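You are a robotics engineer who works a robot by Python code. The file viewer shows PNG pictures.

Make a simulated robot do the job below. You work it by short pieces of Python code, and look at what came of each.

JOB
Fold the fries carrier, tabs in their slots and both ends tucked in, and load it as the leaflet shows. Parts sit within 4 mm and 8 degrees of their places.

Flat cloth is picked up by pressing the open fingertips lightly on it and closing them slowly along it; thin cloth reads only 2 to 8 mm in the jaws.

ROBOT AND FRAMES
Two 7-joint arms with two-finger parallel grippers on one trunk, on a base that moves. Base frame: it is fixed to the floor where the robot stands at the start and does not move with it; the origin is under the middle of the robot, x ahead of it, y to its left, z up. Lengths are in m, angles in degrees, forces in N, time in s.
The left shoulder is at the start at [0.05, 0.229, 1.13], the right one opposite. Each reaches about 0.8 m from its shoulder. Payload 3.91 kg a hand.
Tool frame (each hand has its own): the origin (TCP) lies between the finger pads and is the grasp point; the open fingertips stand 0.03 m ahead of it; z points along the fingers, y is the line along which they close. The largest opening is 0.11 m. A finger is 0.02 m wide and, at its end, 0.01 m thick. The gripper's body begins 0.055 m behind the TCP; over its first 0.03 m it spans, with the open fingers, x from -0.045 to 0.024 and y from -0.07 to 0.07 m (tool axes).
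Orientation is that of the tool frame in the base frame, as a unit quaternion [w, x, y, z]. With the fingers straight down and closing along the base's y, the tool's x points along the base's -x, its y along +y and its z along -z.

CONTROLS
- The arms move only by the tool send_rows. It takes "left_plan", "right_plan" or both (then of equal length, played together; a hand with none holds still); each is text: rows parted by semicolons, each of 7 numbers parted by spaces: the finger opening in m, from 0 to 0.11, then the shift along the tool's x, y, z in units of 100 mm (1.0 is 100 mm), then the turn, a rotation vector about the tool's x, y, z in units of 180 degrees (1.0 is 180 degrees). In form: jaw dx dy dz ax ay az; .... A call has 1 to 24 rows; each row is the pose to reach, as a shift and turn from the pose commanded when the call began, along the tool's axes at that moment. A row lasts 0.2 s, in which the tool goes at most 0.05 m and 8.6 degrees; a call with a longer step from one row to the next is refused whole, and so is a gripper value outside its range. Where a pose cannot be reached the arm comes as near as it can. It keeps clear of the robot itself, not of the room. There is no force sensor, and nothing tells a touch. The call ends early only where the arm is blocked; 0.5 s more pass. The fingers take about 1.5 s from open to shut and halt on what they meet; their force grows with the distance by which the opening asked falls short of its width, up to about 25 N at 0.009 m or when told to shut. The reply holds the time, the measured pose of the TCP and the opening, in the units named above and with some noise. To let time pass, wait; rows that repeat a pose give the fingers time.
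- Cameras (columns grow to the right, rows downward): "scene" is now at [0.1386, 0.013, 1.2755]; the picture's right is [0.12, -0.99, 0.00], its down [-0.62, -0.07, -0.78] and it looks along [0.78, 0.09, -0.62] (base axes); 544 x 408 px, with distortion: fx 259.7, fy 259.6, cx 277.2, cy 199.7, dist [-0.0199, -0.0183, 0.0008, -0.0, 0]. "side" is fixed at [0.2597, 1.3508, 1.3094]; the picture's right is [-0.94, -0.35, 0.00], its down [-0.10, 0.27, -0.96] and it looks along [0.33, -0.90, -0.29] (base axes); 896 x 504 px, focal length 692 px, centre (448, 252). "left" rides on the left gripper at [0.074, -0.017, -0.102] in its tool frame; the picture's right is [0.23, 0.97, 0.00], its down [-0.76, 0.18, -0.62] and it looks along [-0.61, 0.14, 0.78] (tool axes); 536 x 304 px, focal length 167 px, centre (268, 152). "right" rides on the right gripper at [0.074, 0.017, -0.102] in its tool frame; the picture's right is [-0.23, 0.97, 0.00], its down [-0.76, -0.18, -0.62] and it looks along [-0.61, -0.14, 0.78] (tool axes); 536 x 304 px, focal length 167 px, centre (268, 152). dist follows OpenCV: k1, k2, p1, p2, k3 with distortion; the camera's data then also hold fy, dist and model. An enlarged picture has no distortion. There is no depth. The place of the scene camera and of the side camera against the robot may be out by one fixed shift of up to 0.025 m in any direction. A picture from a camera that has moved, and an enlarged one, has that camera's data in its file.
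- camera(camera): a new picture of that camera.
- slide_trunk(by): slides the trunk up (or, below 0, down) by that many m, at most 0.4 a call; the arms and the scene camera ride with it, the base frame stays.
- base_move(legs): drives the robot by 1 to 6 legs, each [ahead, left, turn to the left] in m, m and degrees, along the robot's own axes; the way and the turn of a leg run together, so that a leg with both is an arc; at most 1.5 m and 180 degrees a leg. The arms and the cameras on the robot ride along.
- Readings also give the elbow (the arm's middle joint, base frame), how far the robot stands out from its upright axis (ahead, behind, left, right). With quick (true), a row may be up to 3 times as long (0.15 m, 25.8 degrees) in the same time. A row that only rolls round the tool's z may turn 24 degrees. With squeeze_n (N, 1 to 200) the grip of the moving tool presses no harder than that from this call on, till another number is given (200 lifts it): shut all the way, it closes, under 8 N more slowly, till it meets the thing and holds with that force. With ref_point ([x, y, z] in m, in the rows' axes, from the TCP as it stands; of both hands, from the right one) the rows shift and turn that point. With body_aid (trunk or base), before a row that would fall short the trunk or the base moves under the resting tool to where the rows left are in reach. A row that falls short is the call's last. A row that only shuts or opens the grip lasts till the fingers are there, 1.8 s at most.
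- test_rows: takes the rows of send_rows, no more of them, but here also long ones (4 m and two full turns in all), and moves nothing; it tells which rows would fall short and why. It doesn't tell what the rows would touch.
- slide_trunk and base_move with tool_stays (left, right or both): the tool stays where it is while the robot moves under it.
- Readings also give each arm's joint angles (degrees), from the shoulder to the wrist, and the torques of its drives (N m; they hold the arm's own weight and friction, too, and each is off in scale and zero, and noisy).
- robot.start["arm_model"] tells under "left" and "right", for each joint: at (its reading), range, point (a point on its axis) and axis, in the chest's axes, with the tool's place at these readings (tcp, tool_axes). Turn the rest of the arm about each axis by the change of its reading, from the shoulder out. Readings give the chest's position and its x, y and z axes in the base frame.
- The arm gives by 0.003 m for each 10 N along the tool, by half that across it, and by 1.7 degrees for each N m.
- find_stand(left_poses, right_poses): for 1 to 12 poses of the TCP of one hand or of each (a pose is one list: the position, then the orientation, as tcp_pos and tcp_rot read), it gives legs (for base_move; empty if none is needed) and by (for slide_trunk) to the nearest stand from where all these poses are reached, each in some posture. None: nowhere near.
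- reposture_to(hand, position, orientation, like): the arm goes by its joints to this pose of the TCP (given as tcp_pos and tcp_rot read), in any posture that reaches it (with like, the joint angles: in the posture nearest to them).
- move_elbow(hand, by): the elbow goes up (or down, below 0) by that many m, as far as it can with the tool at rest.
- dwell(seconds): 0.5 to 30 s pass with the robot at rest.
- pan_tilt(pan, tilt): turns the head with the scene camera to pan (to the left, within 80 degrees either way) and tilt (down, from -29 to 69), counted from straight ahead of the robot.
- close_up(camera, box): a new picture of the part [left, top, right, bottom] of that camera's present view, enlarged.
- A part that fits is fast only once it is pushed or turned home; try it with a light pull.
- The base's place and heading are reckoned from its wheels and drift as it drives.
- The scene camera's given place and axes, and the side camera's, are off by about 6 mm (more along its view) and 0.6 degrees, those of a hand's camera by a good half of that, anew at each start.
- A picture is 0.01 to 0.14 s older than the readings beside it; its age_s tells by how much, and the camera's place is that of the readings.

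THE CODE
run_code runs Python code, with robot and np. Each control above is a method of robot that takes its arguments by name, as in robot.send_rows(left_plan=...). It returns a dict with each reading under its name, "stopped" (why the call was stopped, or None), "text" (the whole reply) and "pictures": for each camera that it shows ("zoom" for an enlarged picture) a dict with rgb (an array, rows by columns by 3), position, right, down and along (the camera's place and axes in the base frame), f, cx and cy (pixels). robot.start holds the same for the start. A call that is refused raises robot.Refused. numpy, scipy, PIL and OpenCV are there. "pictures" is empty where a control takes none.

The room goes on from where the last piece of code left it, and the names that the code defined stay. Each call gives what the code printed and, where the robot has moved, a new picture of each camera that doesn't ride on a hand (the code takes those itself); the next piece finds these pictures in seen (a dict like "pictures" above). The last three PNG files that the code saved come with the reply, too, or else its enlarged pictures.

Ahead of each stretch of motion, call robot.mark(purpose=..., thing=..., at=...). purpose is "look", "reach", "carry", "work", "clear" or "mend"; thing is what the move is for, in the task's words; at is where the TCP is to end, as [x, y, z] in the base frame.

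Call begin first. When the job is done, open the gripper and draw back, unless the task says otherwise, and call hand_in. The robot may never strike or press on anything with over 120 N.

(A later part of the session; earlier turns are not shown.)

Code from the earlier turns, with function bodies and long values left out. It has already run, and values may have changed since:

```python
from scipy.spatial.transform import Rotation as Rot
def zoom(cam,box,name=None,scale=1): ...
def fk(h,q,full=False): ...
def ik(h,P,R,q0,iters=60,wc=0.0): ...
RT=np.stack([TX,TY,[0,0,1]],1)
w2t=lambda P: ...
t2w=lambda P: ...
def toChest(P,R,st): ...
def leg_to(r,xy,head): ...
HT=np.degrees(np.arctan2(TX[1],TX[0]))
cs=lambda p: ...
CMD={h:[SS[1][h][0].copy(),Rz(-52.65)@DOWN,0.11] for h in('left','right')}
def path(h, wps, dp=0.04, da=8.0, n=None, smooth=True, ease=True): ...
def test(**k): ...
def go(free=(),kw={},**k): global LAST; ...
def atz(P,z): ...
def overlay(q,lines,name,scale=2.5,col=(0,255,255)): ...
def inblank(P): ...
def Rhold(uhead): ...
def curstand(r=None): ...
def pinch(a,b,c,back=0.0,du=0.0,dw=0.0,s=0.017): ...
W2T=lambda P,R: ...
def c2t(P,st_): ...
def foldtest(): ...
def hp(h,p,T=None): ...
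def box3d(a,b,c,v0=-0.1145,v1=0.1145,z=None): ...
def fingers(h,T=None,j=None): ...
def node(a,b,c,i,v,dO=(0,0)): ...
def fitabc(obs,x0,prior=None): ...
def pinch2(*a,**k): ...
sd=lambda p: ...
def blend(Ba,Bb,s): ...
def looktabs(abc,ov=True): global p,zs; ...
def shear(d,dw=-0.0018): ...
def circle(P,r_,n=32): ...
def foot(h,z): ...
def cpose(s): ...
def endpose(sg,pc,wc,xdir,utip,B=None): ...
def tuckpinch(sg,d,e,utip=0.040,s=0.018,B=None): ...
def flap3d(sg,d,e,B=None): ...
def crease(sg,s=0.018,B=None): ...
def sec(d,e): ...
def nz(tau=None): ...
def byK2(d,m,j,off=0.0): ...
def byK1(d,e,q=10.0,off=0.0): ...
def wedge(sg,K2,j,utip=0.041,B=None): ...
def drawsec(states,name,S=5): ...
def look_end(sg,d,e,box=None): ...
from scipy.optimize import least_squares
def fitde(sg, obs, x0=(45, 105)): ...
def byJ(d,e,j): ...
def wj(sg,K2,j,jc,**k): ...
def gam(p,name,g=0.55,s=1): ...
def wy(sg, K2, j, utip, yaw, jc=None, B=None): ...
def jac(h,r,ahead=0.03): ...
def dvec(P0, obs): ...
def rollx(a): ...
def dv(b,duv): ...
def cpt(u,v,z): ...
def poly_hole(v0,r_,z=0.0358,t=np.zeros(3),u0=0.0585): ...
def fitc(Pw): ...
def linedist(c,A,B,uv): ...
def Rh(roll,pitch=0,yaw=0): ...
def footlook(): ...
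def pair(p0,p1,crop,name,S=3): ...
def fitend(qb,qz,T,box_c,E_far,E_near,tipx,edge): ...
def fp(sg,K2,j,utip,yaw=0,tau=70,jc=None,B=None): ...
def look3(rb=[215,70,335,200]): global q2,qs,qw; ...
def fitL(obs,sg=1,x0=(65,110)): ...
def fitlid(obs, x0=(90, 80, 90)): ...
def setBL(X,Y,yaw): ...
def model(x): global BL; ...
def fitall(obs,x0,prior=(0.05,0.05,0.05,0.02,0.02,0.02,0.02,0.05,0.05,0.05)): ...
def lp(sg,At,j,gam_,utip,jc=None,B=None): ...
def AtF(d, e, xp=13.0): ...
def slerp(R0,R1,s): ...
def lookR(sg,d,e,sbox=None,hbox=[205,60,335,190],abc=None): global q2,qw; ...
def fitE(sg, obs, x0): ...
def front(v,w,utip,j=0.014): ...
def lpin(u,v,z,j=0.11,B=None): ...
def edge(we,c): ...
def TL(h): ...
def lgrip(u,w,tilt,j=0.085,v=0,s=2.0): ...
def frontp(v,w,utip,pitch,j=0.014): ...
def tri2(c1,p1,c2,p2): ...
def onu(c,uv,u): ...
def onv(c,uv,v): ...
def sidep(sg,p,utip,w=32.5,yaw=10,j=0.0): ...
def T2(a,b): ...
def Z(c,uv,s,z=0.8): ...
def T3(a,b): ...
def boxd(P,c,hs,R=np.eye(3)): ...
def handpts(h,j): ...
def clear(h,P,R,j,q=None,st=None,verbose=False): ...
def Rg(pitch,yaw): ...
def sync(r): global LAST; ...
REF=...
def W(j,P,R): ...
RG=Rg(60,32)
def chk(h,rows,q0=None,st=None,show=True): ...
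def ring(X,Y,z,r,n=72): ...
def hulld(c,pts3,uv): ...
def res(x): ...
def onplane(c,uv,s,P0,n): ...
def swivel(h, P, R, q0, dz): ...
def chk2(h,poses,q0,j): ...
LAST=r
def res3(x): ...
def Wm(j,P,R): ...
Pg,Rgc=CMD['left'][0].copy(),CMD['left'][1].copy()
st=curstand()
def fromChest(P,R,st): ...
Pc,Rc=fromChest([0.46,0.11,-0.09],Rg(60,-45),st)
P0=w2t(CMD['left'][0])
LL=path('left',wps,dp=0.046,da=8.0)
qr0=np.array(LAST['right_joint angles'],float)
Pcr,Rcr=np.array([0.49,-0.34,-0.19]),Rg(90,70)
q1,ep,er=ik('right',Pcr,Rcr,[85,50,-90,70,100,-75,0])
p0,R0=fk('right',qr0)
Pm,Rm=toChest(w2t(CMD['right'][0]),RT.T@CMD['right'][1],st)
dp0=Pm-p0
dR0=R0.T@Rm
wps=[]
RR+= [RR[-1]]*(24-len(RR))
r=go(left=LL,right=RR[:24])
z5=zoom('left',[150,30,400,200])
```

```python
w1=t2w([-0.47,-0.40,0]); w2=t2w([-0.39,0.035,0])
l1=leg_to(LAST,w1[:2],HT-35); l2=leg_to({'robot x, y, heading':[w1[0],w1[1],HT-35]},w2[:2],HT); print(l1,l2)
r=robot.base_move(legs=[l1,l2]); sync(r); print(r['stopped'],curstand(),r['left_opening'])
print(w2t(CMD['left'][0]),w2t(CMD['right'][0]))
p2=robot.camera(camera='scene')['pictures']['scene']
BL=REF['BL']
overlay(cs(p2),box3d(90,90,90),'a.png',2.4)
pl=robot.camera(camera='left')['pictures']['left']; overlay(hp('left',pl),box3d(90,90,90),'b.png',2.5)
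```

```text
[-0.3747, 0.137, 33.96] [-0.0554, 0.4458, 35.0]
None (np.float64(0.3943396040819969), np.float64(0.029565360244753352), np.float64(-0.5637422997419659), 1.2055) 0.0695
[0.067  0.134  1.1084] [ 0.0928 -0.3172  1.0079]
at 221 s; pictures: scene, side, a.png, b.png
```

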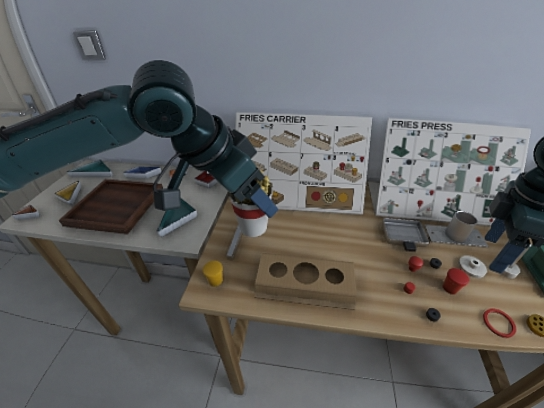

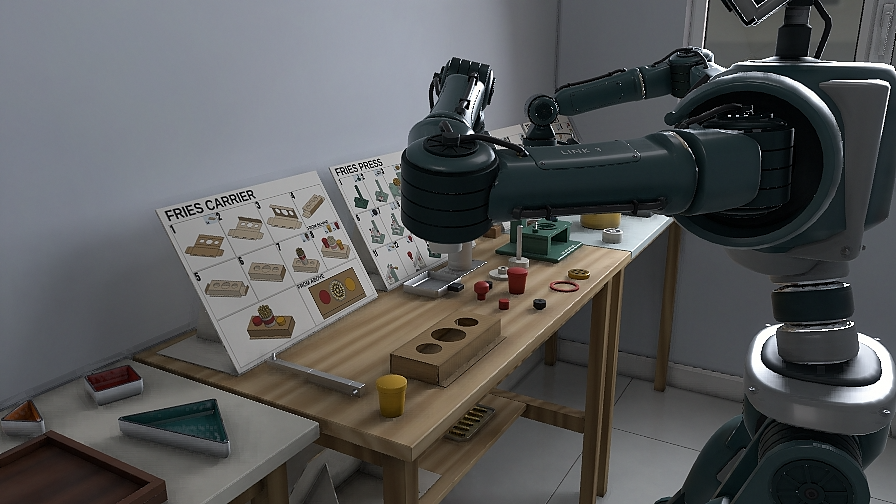

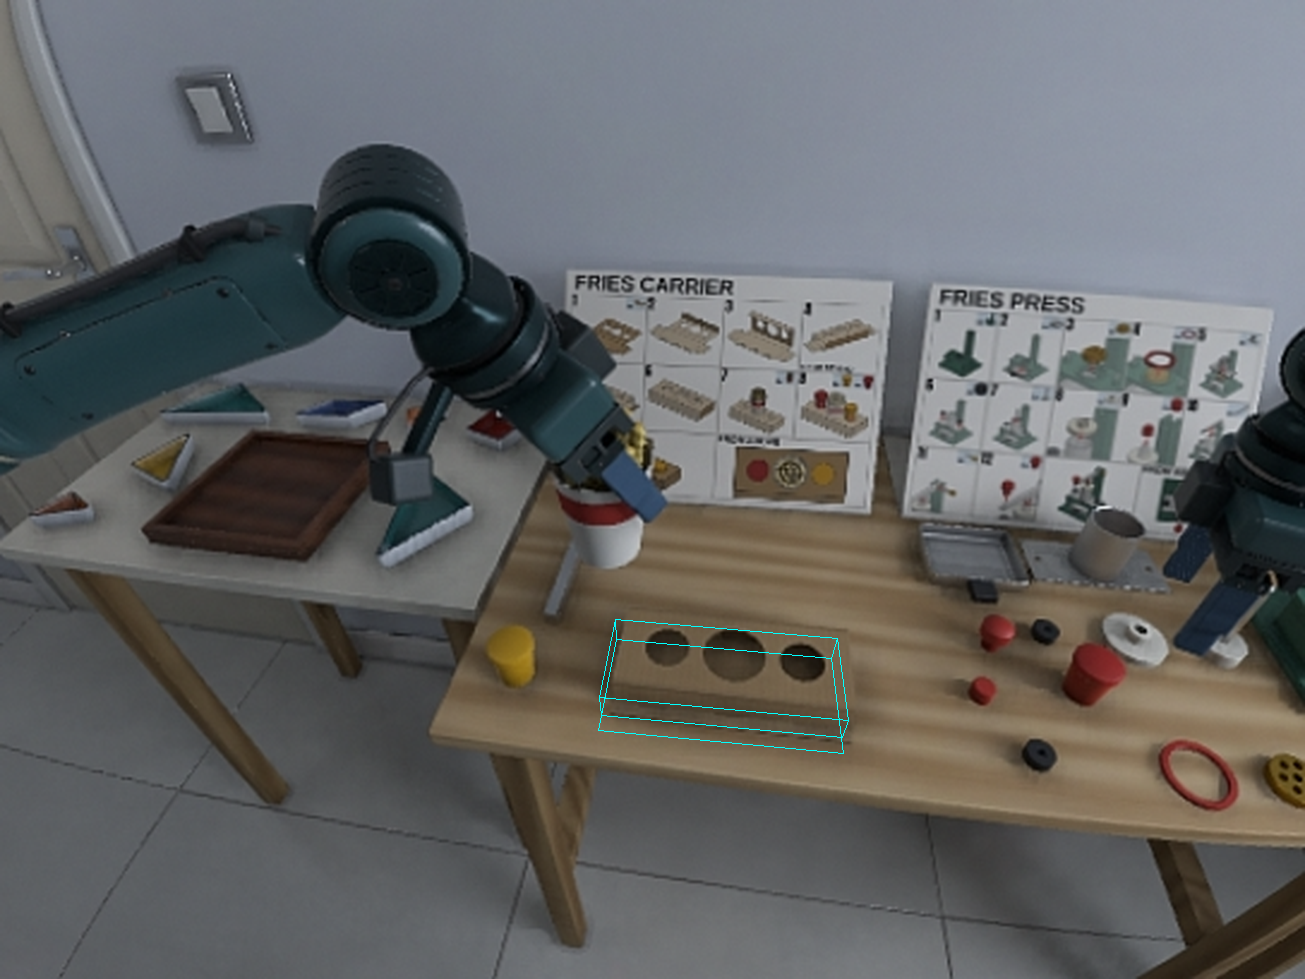

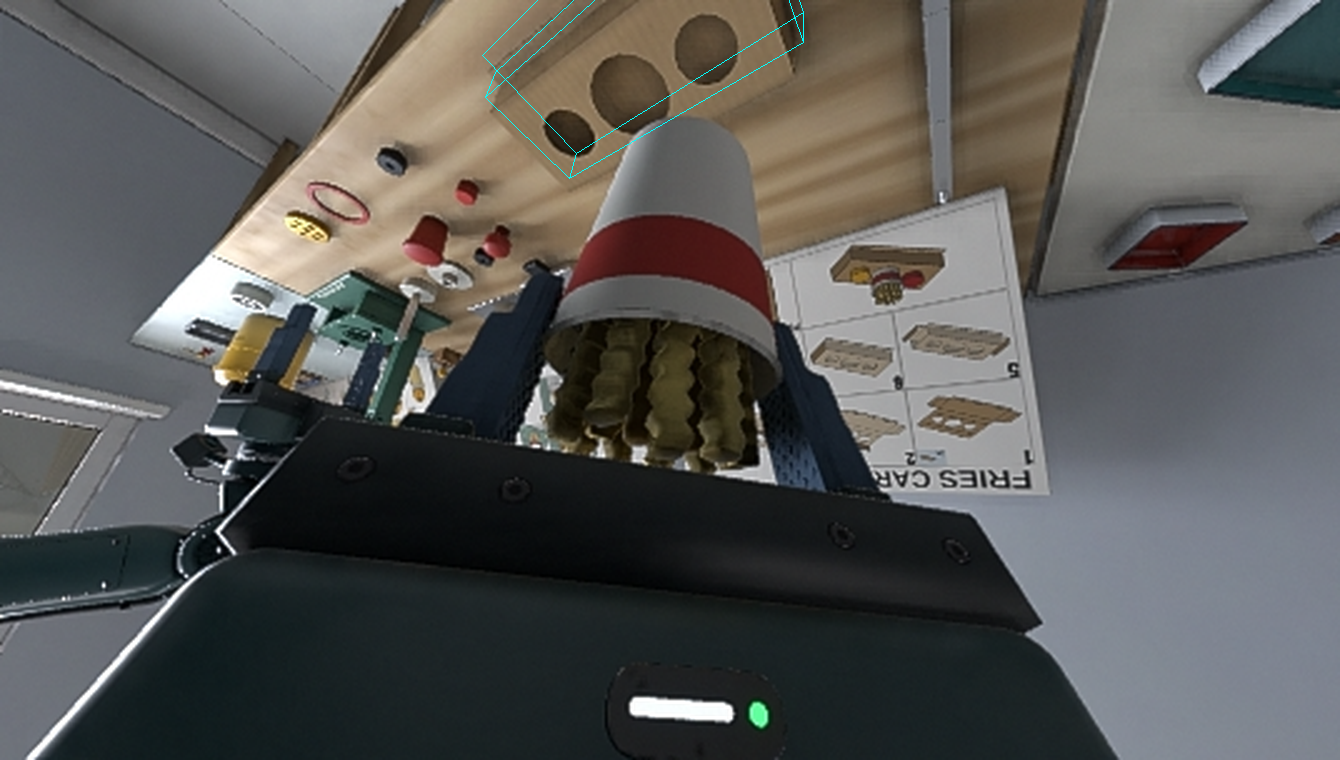

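```python
qw=zoom('scene',[245,235,365,325]); gam(qw,'b.png',0.7,2)
qr=zoom('scene',[425,255,485,300]); gam(qr,'a.png',0.7,2)
qy=zoom('scene',[185,250,245,295]); gam(qy,'c.png',0.7,2)
```

```text
at 221 s; pictures: b.png, a.png, c.png
```

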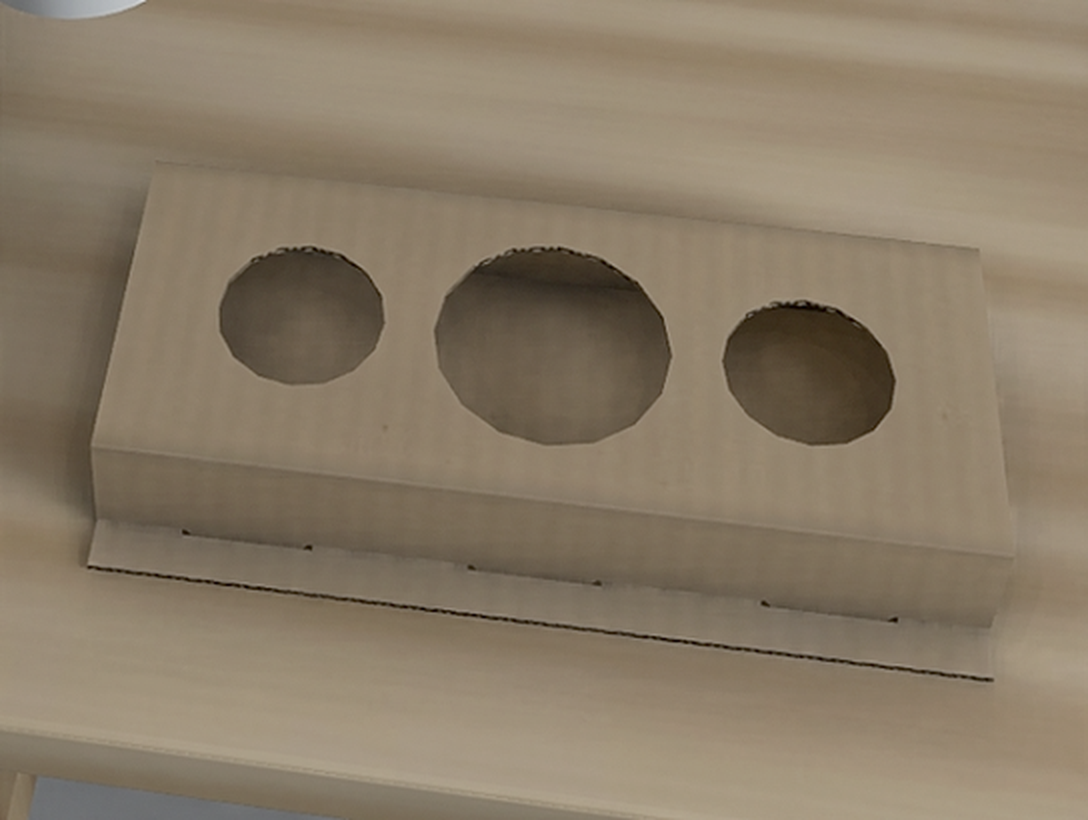

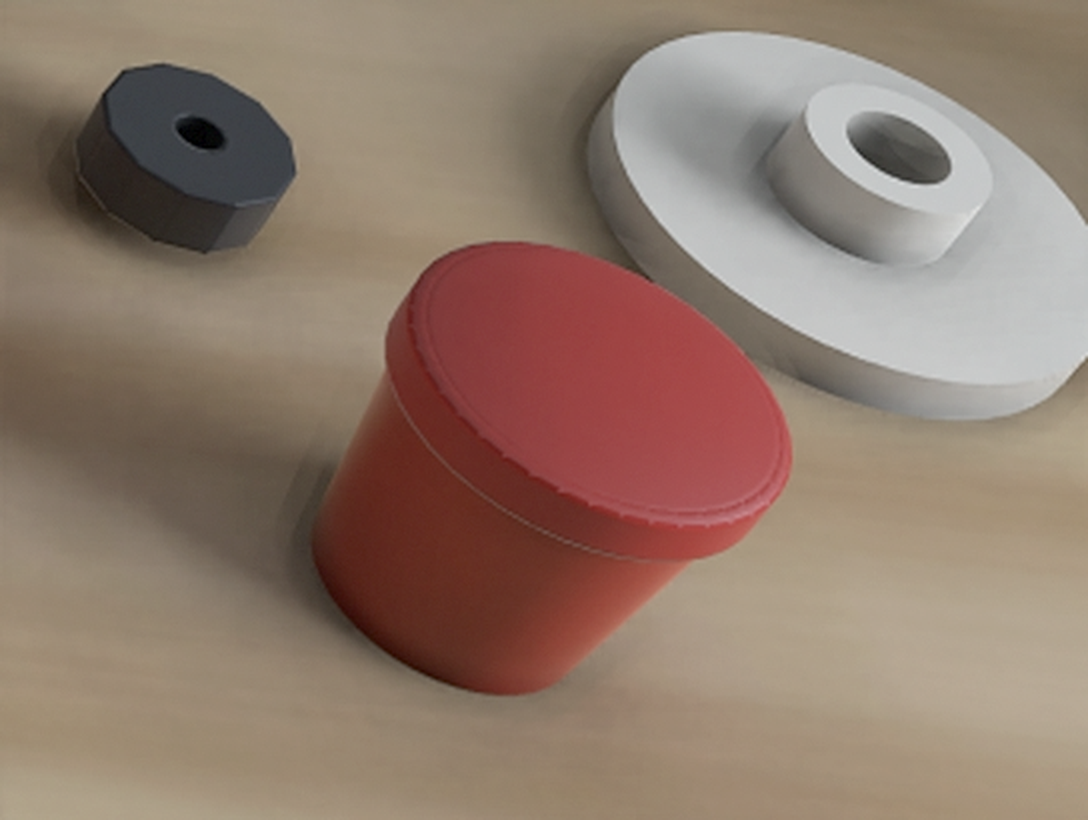

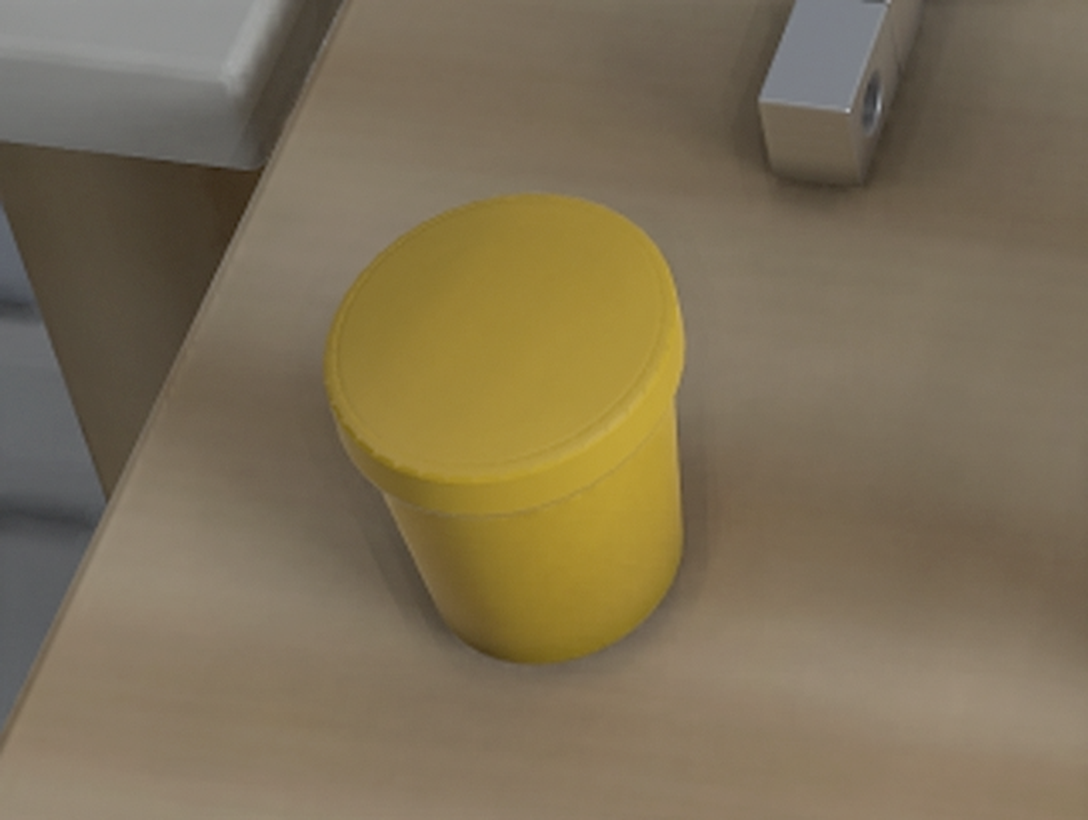

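```python
obs=[(cs(qw),2,1.0,[('bL',0,(88,567)),('bR',0,(993,679)),('bL',2,(157,162)),('bL',3,(91,447)),('bR',3,(1014,557)),('bR',2,(978,249))])]
X5=fitall(obs,[58,28,0,91,89,91,89,90,89.8,90.5],prior=(0.01,0.01,0.01,1,1,1,1,1,1,1)); XS=X5; BL=setBL(X5[0]/1000,X5[1]/1000,X5[2])
cW=cs(qw); ZTOP=0.8355
def fitcirc(c,uvs,s,z):
    P=np.array([Z(c,uv,s,z)[:2] for uv in uvs]); f=least_squares(lambda x:np.linalg.norm(P-x[:2],axis=1)-x[2],np.r_[P.mean(0),0.02]); return f.x,np.round(f.fun*1000,1)
H={}
for n_,uvs in (('L',[(219,320),(234,358),(300,384),(358,367),(384,315),(370,274),(303,246),(250,262)]),('C',[(434,335),(456,401),(558,445),(650,418),(672,353),(640,284),(545,246),(470,272)]),('R',[(722,362),(750,420),(820,445),(884,423),(896,380),(868,327),(800,300),(745,315)])):
    x,e=fitcirc(cW,uvs,2,ZTOP); H[n_]=x; print(n_,x.round(4),inblank(t2w([x[0],x[1],ZTOP])).round(1),e)
def fitcup(c,out,lid,s,x0):
    out=np.array(out)/s; lid=np.array(lid)/s
    def res(x):
        X,Y,rb,rl,h=x
        P=np.vstack([ring(X,Y,0.8,rb),ring(X,Y,h,rl-0.0005),ring(X,Y,h-0.001,rl),ring(X,Y,h-0.008,rl)])
        return np.r_[hulld(c,P,out),hulld(c,ring(X,Y,h-0.0005,rl-0.0002),lid)]
    f=least_squares(res,x0,x_scale=0.001,diff_step=1e-4); print(f.x.round(4),f.fun.round(1)); return f.x
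RC=fitcup(cs(qr),[(313,555),(340,612),(420,675),(505,695),(550,688),(386,345),(420,270),(500,241),(640,275),(760,375),(794,455),(770,515)],[(410,310),(470,420),(560,490),(680,524)],2,[0.145,-0.32,0.017,0.023,0.85])
YC=fitcup(cs(qy),[(450,630),(490,655),(540,662),(620,640),(670,592),(683,545),(685,350),(660,250),(600,203),(535,193),(420,228),(345,300),(325,375)],[(360,445),(450,481),(560,462),(650,385)],2,[0.088,0.25,0.017,0.023,0.85])
```

```text
XYyaw [59.36 27.06 -1.32] L [91. 89.] R [91. 89.] abc [90.  90.5 90.3]
res [ 0.1 -0.6  0.2 -0.3 -0.7  0.8  0.6 -0.2 -0.4 -0.4  0.1  1. ]
L [0.1205 0.0924 0.0222] [59.6 66.7] [-0.1  0.5 -0.3  0.  -0.2  0.4 -0.  -0.3]
C [0.1185 0.0254 0.0314] [59.1 -0.3] [ 0.1  0.6 -0.9  0.7 -0.3  0.1  0.2 -0.5]
R [ 0.1173 -0.0411  0.0225] [ 59.5 -66.8] [-0.   0.4 -0.5  0.2 -0.1  0.2 -0.1 -0.1]
[ 0.1354 -0.3265  0.0167  0.0228  0.8508] [-0.3  0.3  0.4 -0.8  0.7 -1.6  2.1 -0.2 -0.7 -1.8  0.3  1.5  1.  -1.7  0.  -1.1]
[0.0972 0.2458 0.0172 0.0227 0.8494] [ 0.1 -0.7 -0.9  0.7  1.3 -0.4 -0.7  0.2  1.2  0.3 -1.3 -0.3  0.2  0.8  0.4  0.3 -1.5]
at 221 s; pictures: none, as the robot has not moved
```

```python
HC=w2t(BL[0]+0.0595*BL[1])[:2]; HL=w2t(BL[0]+0.0595*BL[1]+0.0668*BL[2])[:2]; HR=w2t(BL[0]+0.0595*BL[1]-0.0668*BL[2])[:2]; print(HC,HL,HR)
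Rf=Rg(60,-60); fw=np.array([np.cos(np.radians(-60)),np.sin(np.radians(-60)),0])
Ph=np.r_[HC,0.9285]-0.0015*fw
LL=path('left',[W(0.0,Ph+[-0.008,0.018,0.07],Rg(60,-57)),W(0.0,Ph+[0,0,0.02],Rf),W(0.0,Ph,Rf)],dp=0.036)
tt=test(left=LL); print(tt,len(LL))
if 'every' in tt:
    robot.mark(purpose='carry',thing='fries cup: into the centre hole',at=[float(x) for x in t2w(np.r_[HC,0.883])])
    r=go(left=LL)
    z6=zoom('left',[160,0,380,130]); c6=hp('left',z6,TL('left'))
    rings=[ring(*HC,ZTOP,0.0312),ring(*HL,ZTOP,0.0224),ring(*HR,ZTOP,0.0224)]
    Pt=w2t(LAST['left_tcp_pos'])+0.0015*fw; cup=[ring(Pt[0],Pt[1],Pt[2]-0.081,0.0233),ring(Pt[0],Pt[1],Pt[2]+0.0005,0.0352)]
    overlay(c6,rings+cup,'a.png',2.5)
    qw=zoom('scene',[255,215,355,305]); overlay(cs(qw),rings+cup,'b.png',2)
    qs=zoom('side',[400,280,500,380]); gam(qs,'c.png',0.6,1.5)
```

```text
[0.1188 0.0257] [0.1204 0.0925] [ 0.1173 -0.0411]
every row is in reach 8
left at [0.117  0.0262 0.9277] err mm [-1.1 -0.8 -0.8] deg [-0.2  -0.18  0.13] open 0.0695 q [69.5, 26.5, -83.4, 92.7, 67.9, -58.1, 7.0] tq [17.81, 0.34, 8.49, 2.29, 0.13, 0.36, 0.09]
right at [ 0.093  -0.3166  1.0079] err mm [0.2 0.5 0. ] deg [0. 0. 0.] open 0.0704 q [113.2, 55.5, -124.0, 92.2, 102.7, -75.3, -38.6] tq [12.27, -2.55, 5.73, -0.83, -0.1, -0.09, -0.07]
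t 223.4 chest [0.1478, 0.3835, 1.2067] stopped None ["left joints allow a turn about the tool's z of: [180.0, -210.0]"]
at 223 s; pictures: scene, side, a.png, b.png, c.png
```

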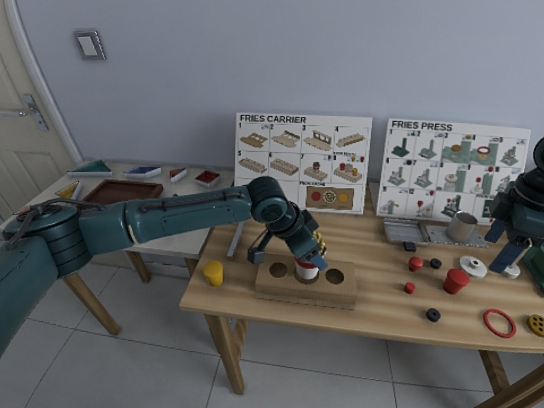

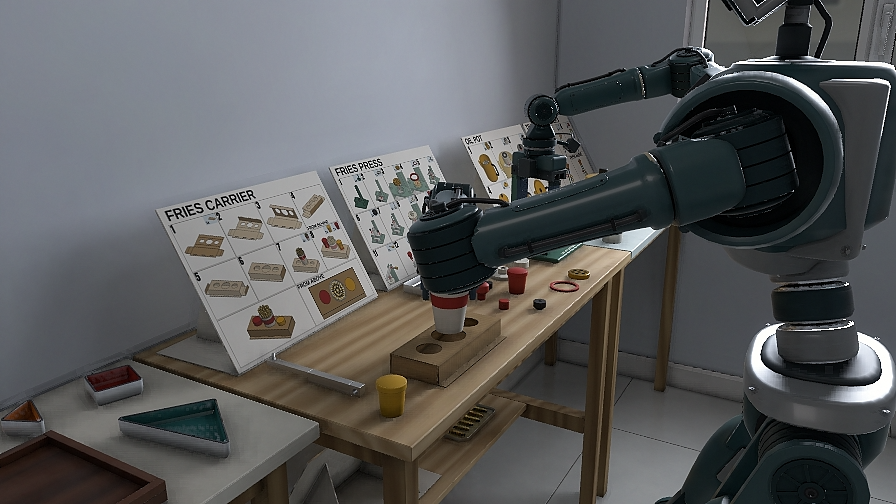

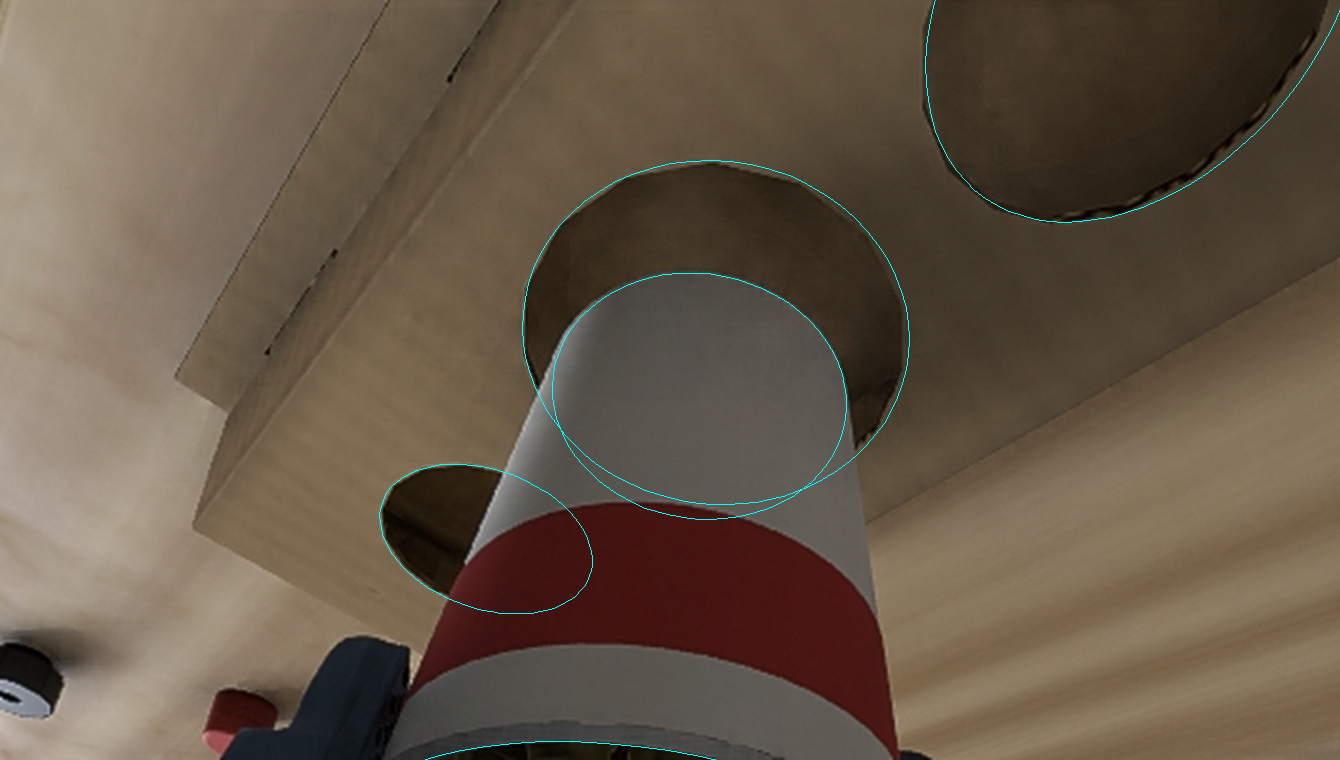

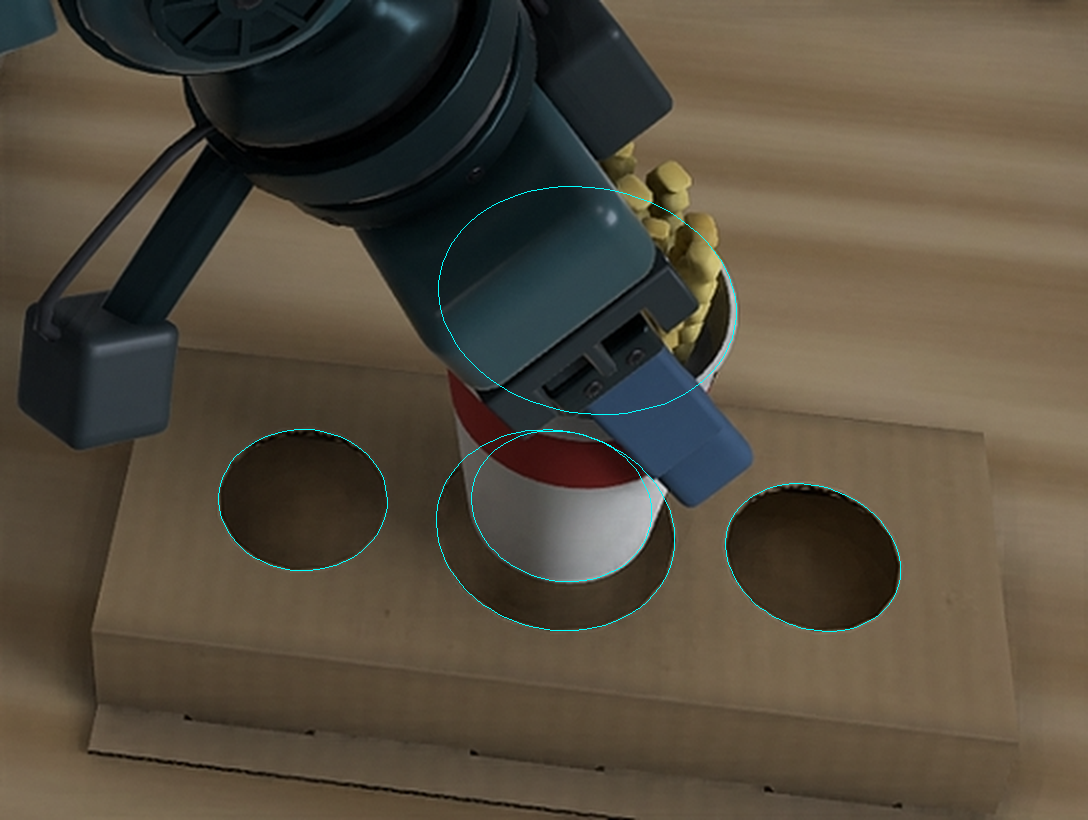

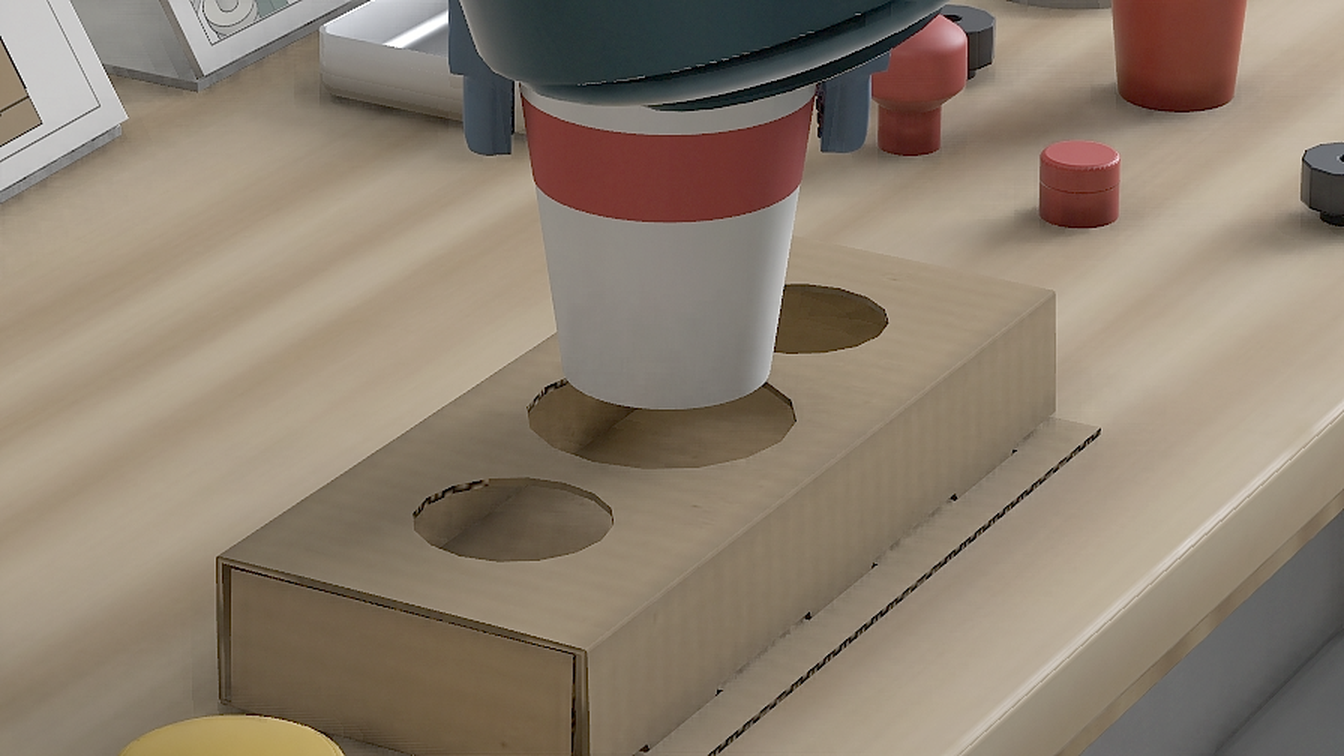

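```python
Pi=Ph+[0.0010,0.0007,0]
LL=[W(0.0,np.r_[Pi[:2],z_],Rf) for z_ in (0.921,0.907,0.894,0.8865,0.8828)]
r=go(left=LL)
z6=zoom('left',[160,0,380,130]); c6=hp('left',z6,TL('left')); overlay(c6,rings+[ring(*HC,0.8016,0.0233)],'a.png',2.5)
qs=zoom('side',[400,280,500,380]); gam(qs,'c.png',0.6,1.5)
```

```text
left at [0.12   0.0274 0.8821] err mm [ 0.9 -0.3 -0.7] deg [-0.2  -0.18  0.13] open 0.0695 q [65.2, 25.2, -84.8, 88.2, 65.2, -53.7, 4.7] tq [16.75, -0.13, 8.11, 1.83, 0.19, 0.37, -0.07]
right at [ 0.093  -0.3167  1.008 ] err mm [0.2 0.4 0.1] deg [0. 0. 0.] open 0.0704 q [113.2, 55.5, -124.0, 92.2, 102.7, -75.3, -38.6] tq [12.13, -2.48, 5.95, -0.57, -0.09, -0.08, -0.07]
t 224.7 chest [0.1478, 0.3835, 1.2067] stopped None ["left joints allow a turn about the tool's z of: [180.0, -210.0]"]
at 225 s; pictures: scene, side, a.png, c.png
```

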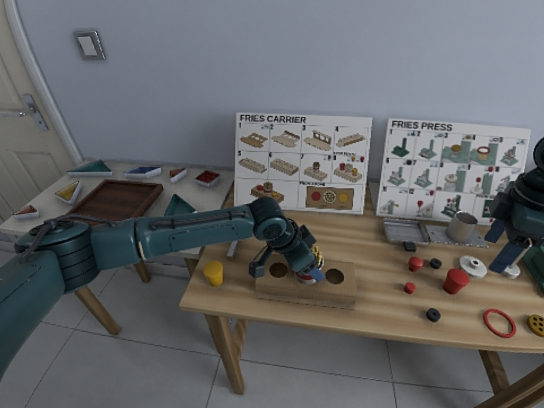

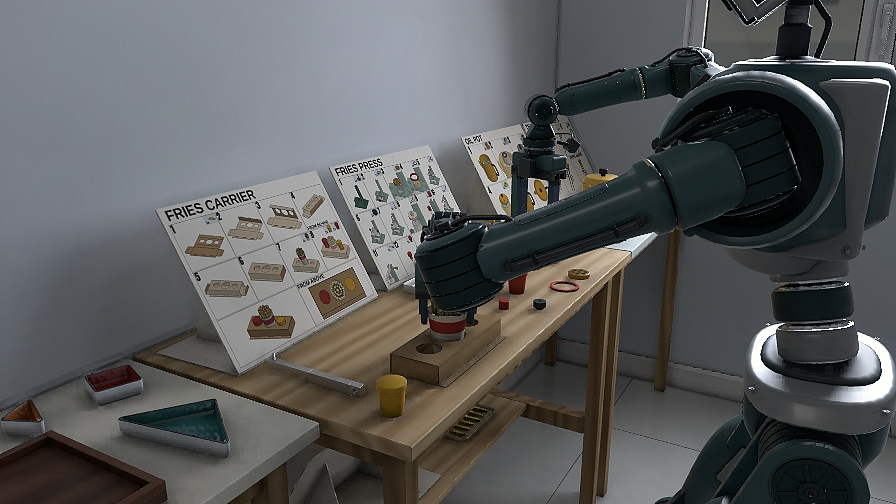

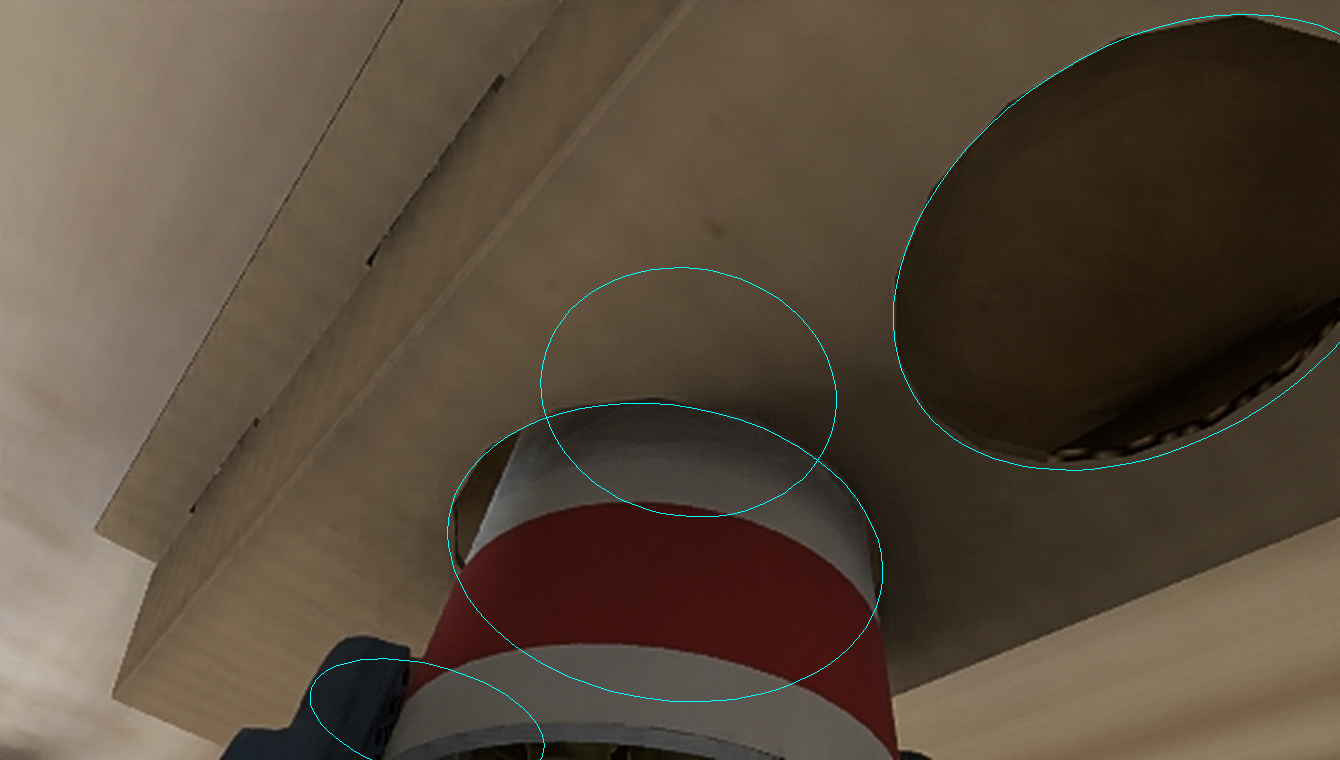

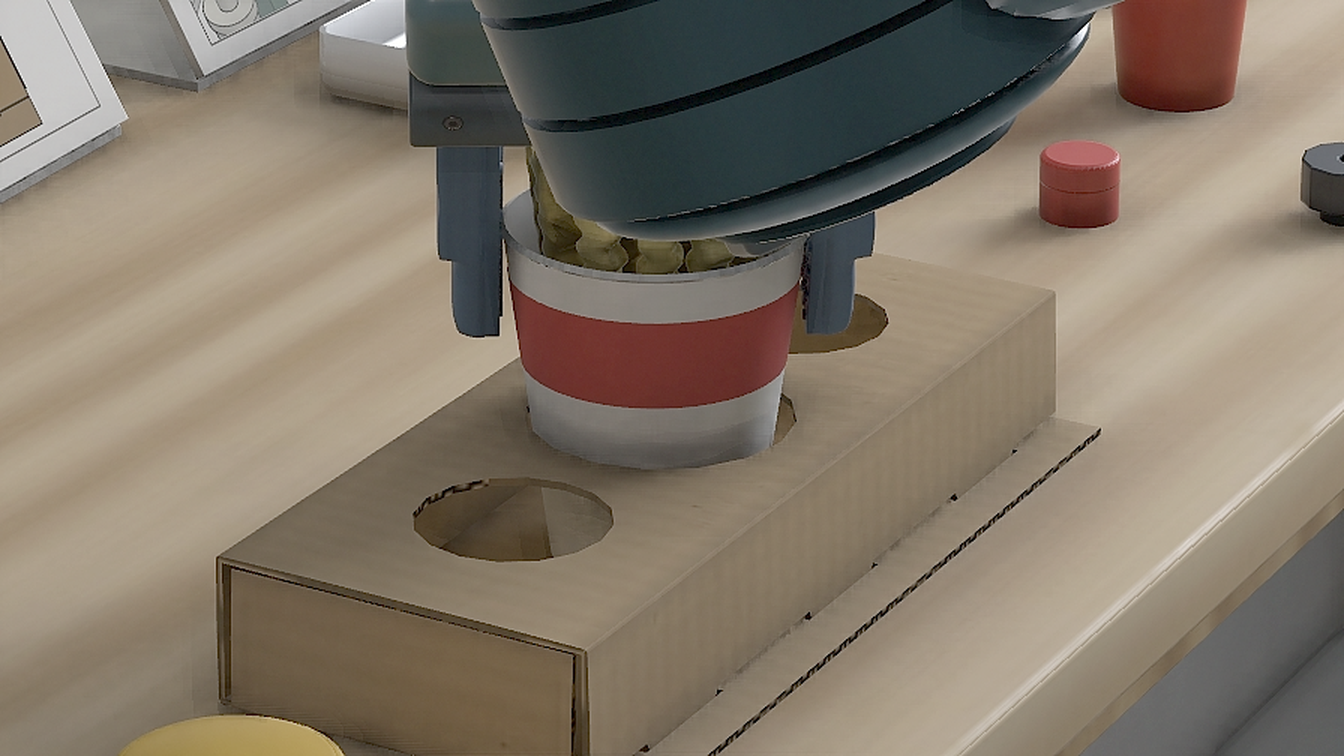

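```python
Pi2=Pi+[-0.0020,-0.0004,0]
LL=[W(0.0,np.r_[(Pi[:2]+Pi2[:2])/2,0.8842],Rf),W(0.0,np.r_[Pi2[:2],0.8840],Rf),W(0.0,np.r_[Pi2[:2],0.8826],Rf)]
r=go(left=LL)
z6=zoom('left',[160,0,380,130]); c6=hp('left',z6,TL('left')); overlay(c6,rings+[ring(*HC,0.8016,0.0233)],'a.png',2.5)
qs=zoom('side',[400,280,500,380]); gam(qs,'c.png',0.6,1.5)
```

```text
left at [0.118  0.027  0.8839] err mm [ 0.9 -0.3  1.3] deg [-0.13 -0.37  0.02] open 0.0695 q [66.2, 25.4, -86.1, 88.9, 65.6, -53.1, 5.7] tq [16.39, 0.17, 6.93, 1.94, 0.37, 0.29, -0.02]
right at [ 0.0928 -0.3167  1.0077] err mm [ 0.   0.5 -0.2] deg [0. 0. 0.] open 0.0704 q [113.3, 55.5, -124.0, 92.2, 102.8, -75.5, -38.6] tq [12.88, -2.14, 6.12, -0.51, -0.01, -0.17, -0.11]
t 225.5 chest [0.1469, 0.3841, 1.2049] stopped None ["left joints allow a turn about the tool's z of: [180.0, -210.0]"]
at 226 s; pictures: scene, side, a.png, c.png
```

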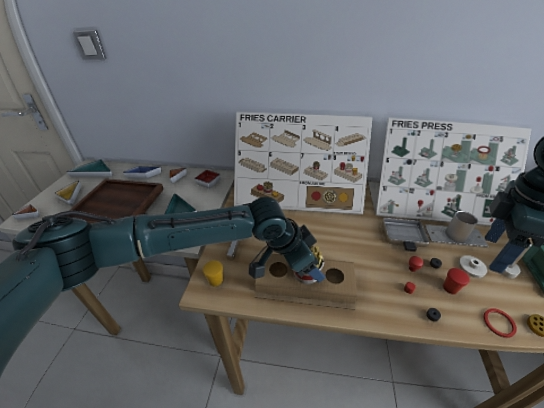

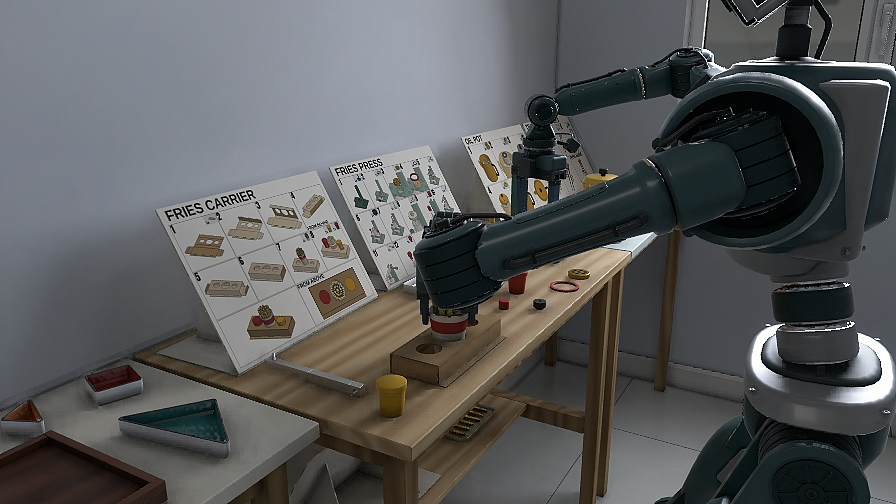

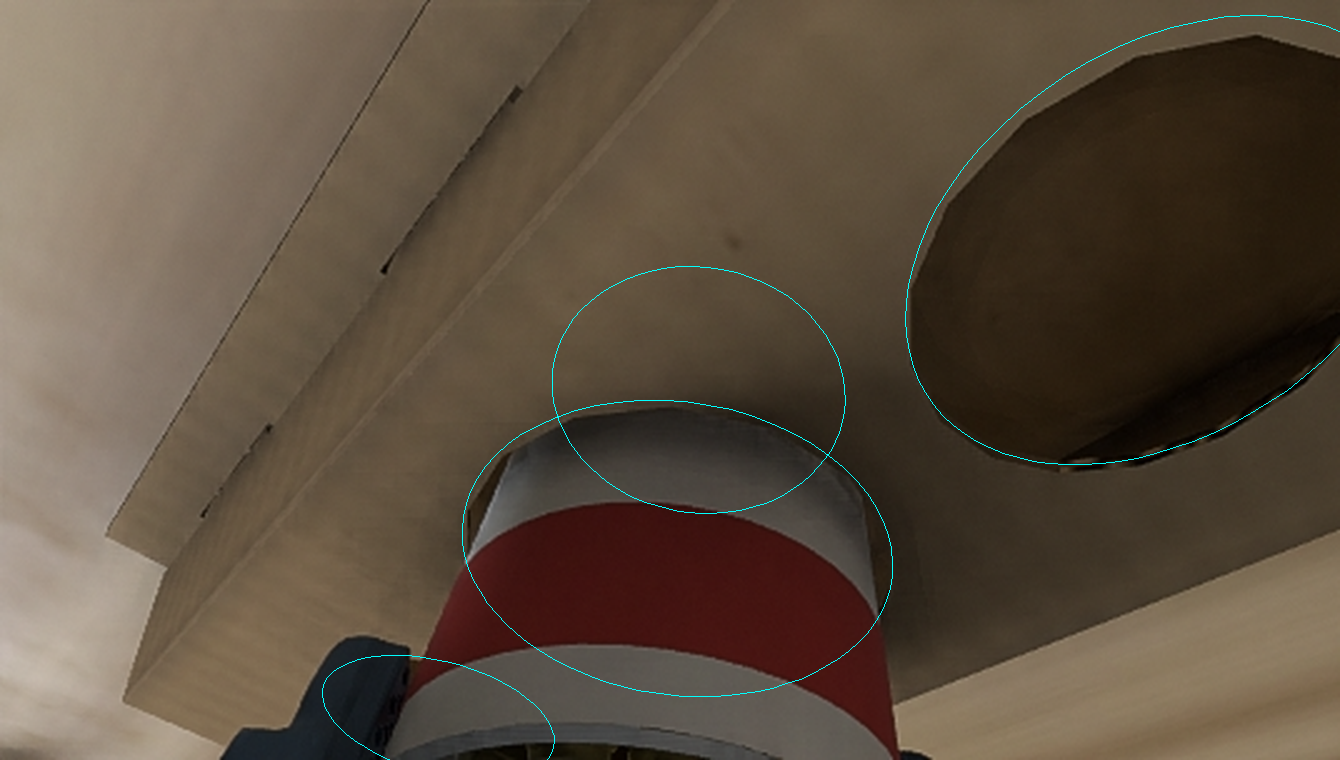

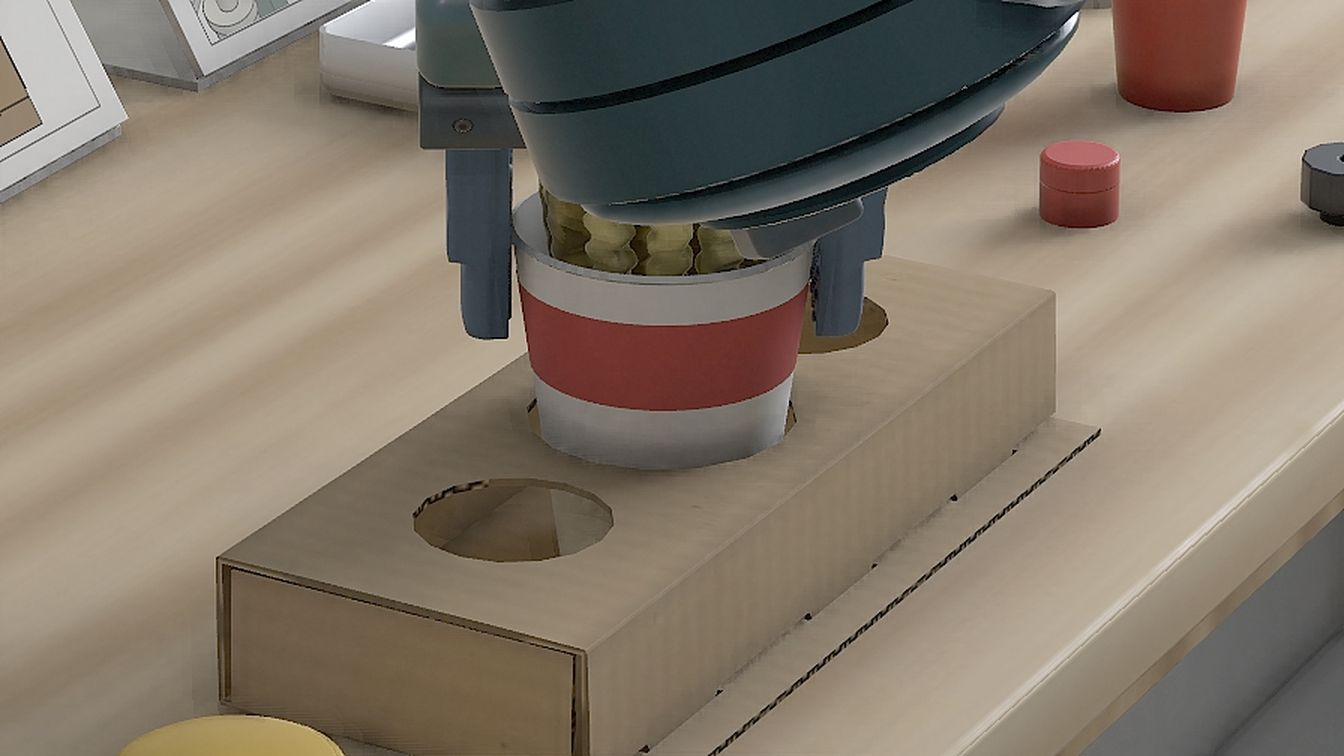

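```python
Pn=w2t(CMD['left'][0]); axf=Rf[:,2]; Ry=Rg(90,-80)
PY=np.array([YC[0],YC[1],0.8664])
LL=[W(0.09,Pn,Rf),W(0.09,Pn-0.018*axf,Rf),W(0.09,Pn-0.05*axf,Rf),W(0.09,Pn-0.088*axf,Rf)]
C0=CMD['left']; CMD['left']=[LL[-1][1],LL[-1][2],0.09]
L2=path('left',[W(0.085,[0.096,0.15,0.985],Rg(75,-70)),W(0.075,PY+[0,-0.01,0.095],Rg(88,-79)),W(0.072,PY+[0,0,0.06],Ry)],dp=0.04,ease=False); CMD['left']=C0
tt=test(left=LL+L2); print(tt,len(L2))
if 'every' in tt:
    robot.mark(purpose='clear',thing='fries cup',at=[float(x) for x in LL[-1][1]])
    r=go(left=LL[:1])
    robot.mark(purpose='reach',thing='yellow cup',at=[float(x) for x in t2w(PY)])
    r=go(left=LL[1:]+L2)
    z7=zoom('left',[190,20,350,150]); c7=hp('left',z7,TL('left'))
    cupl=lambda X,Y,z0=0.8:[ring(X,Y,z0,0.017),ring(X,Y,z0+0.05,0.0228),ring(X,Y,z0+0.042,0.0228)]
    overlay(c7,cupl(YC[0],YC[1])+fingers('left'),'a.png',2.5)
    qw=zoom('scene',[255,215,365,315]); overlay(cs(qw),rings+[ring(*HC,0.8831,0.0352)],'b.png',2)
    qs=zoom('side',[370,270,520,420]); gam(qs,'c.png',0.6,1.5)
```

```text
every row is in reach 6
left at [0.118  0.0283 0.882 ] err mm [ 0.9  1.1 -0.6] deg [ 0.03 -0.29  0.09] open 0.0894 q [66.1, 25.4, -86.1, 88.7, 65.6, -53.0, 5.6] tq [17.5, -0.11, 7.96, 2.27, 0.19, 0.35, 0.0]
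right at [ 0.0929 -0.3167  1.008 ] err mm [0.1 0.4 0.1] deg [0. 0. 0.] open 0.0704 q [113.4, 55.6, -124.0, 92.2, 102.8, -75.5, -38.6] tq [12.1, -2.41, 5.82, -0.64, -0.1, -0.08, -0.1]
t 226.3 chest [0.1469, 0.3841, 1.2051] stopped None ["left joints allow a turn about the tool's z of: [180.0, -210.0]"]
left at [0.0982 0.2472 0.9255] err mm [ 1.1  1.3 -0.9] deg [-0.51  0.08  0.08] open 0.0718 q [77.2, 45.0, -88.8, 93.2, 80.9, -82.5, -30.8] tq [16.16, 1.6, 7.86, 1.55, 0.15, 0.01, 0.06]
right at [ 0.093  -0.3167  1.0077] err mm [ 0.2  0.4 -0.2] deg [0. 0. 0.] open 0.0704 q [112.9, 55.5, -124.1, 92.2, 102.6, -75.0, -38.6] tq [12.51, -2.92, 5.77, -0.62, -0.05, -0.15, -0.12]
t 228.6 chest [0.1469, 0.3838, 1.2075] stopped None ["left joints allow a turn about the tool's z of: [140.0, -200.0]"]
at 229 s; pictures: scene, side, a.png, b.png, c.png
```

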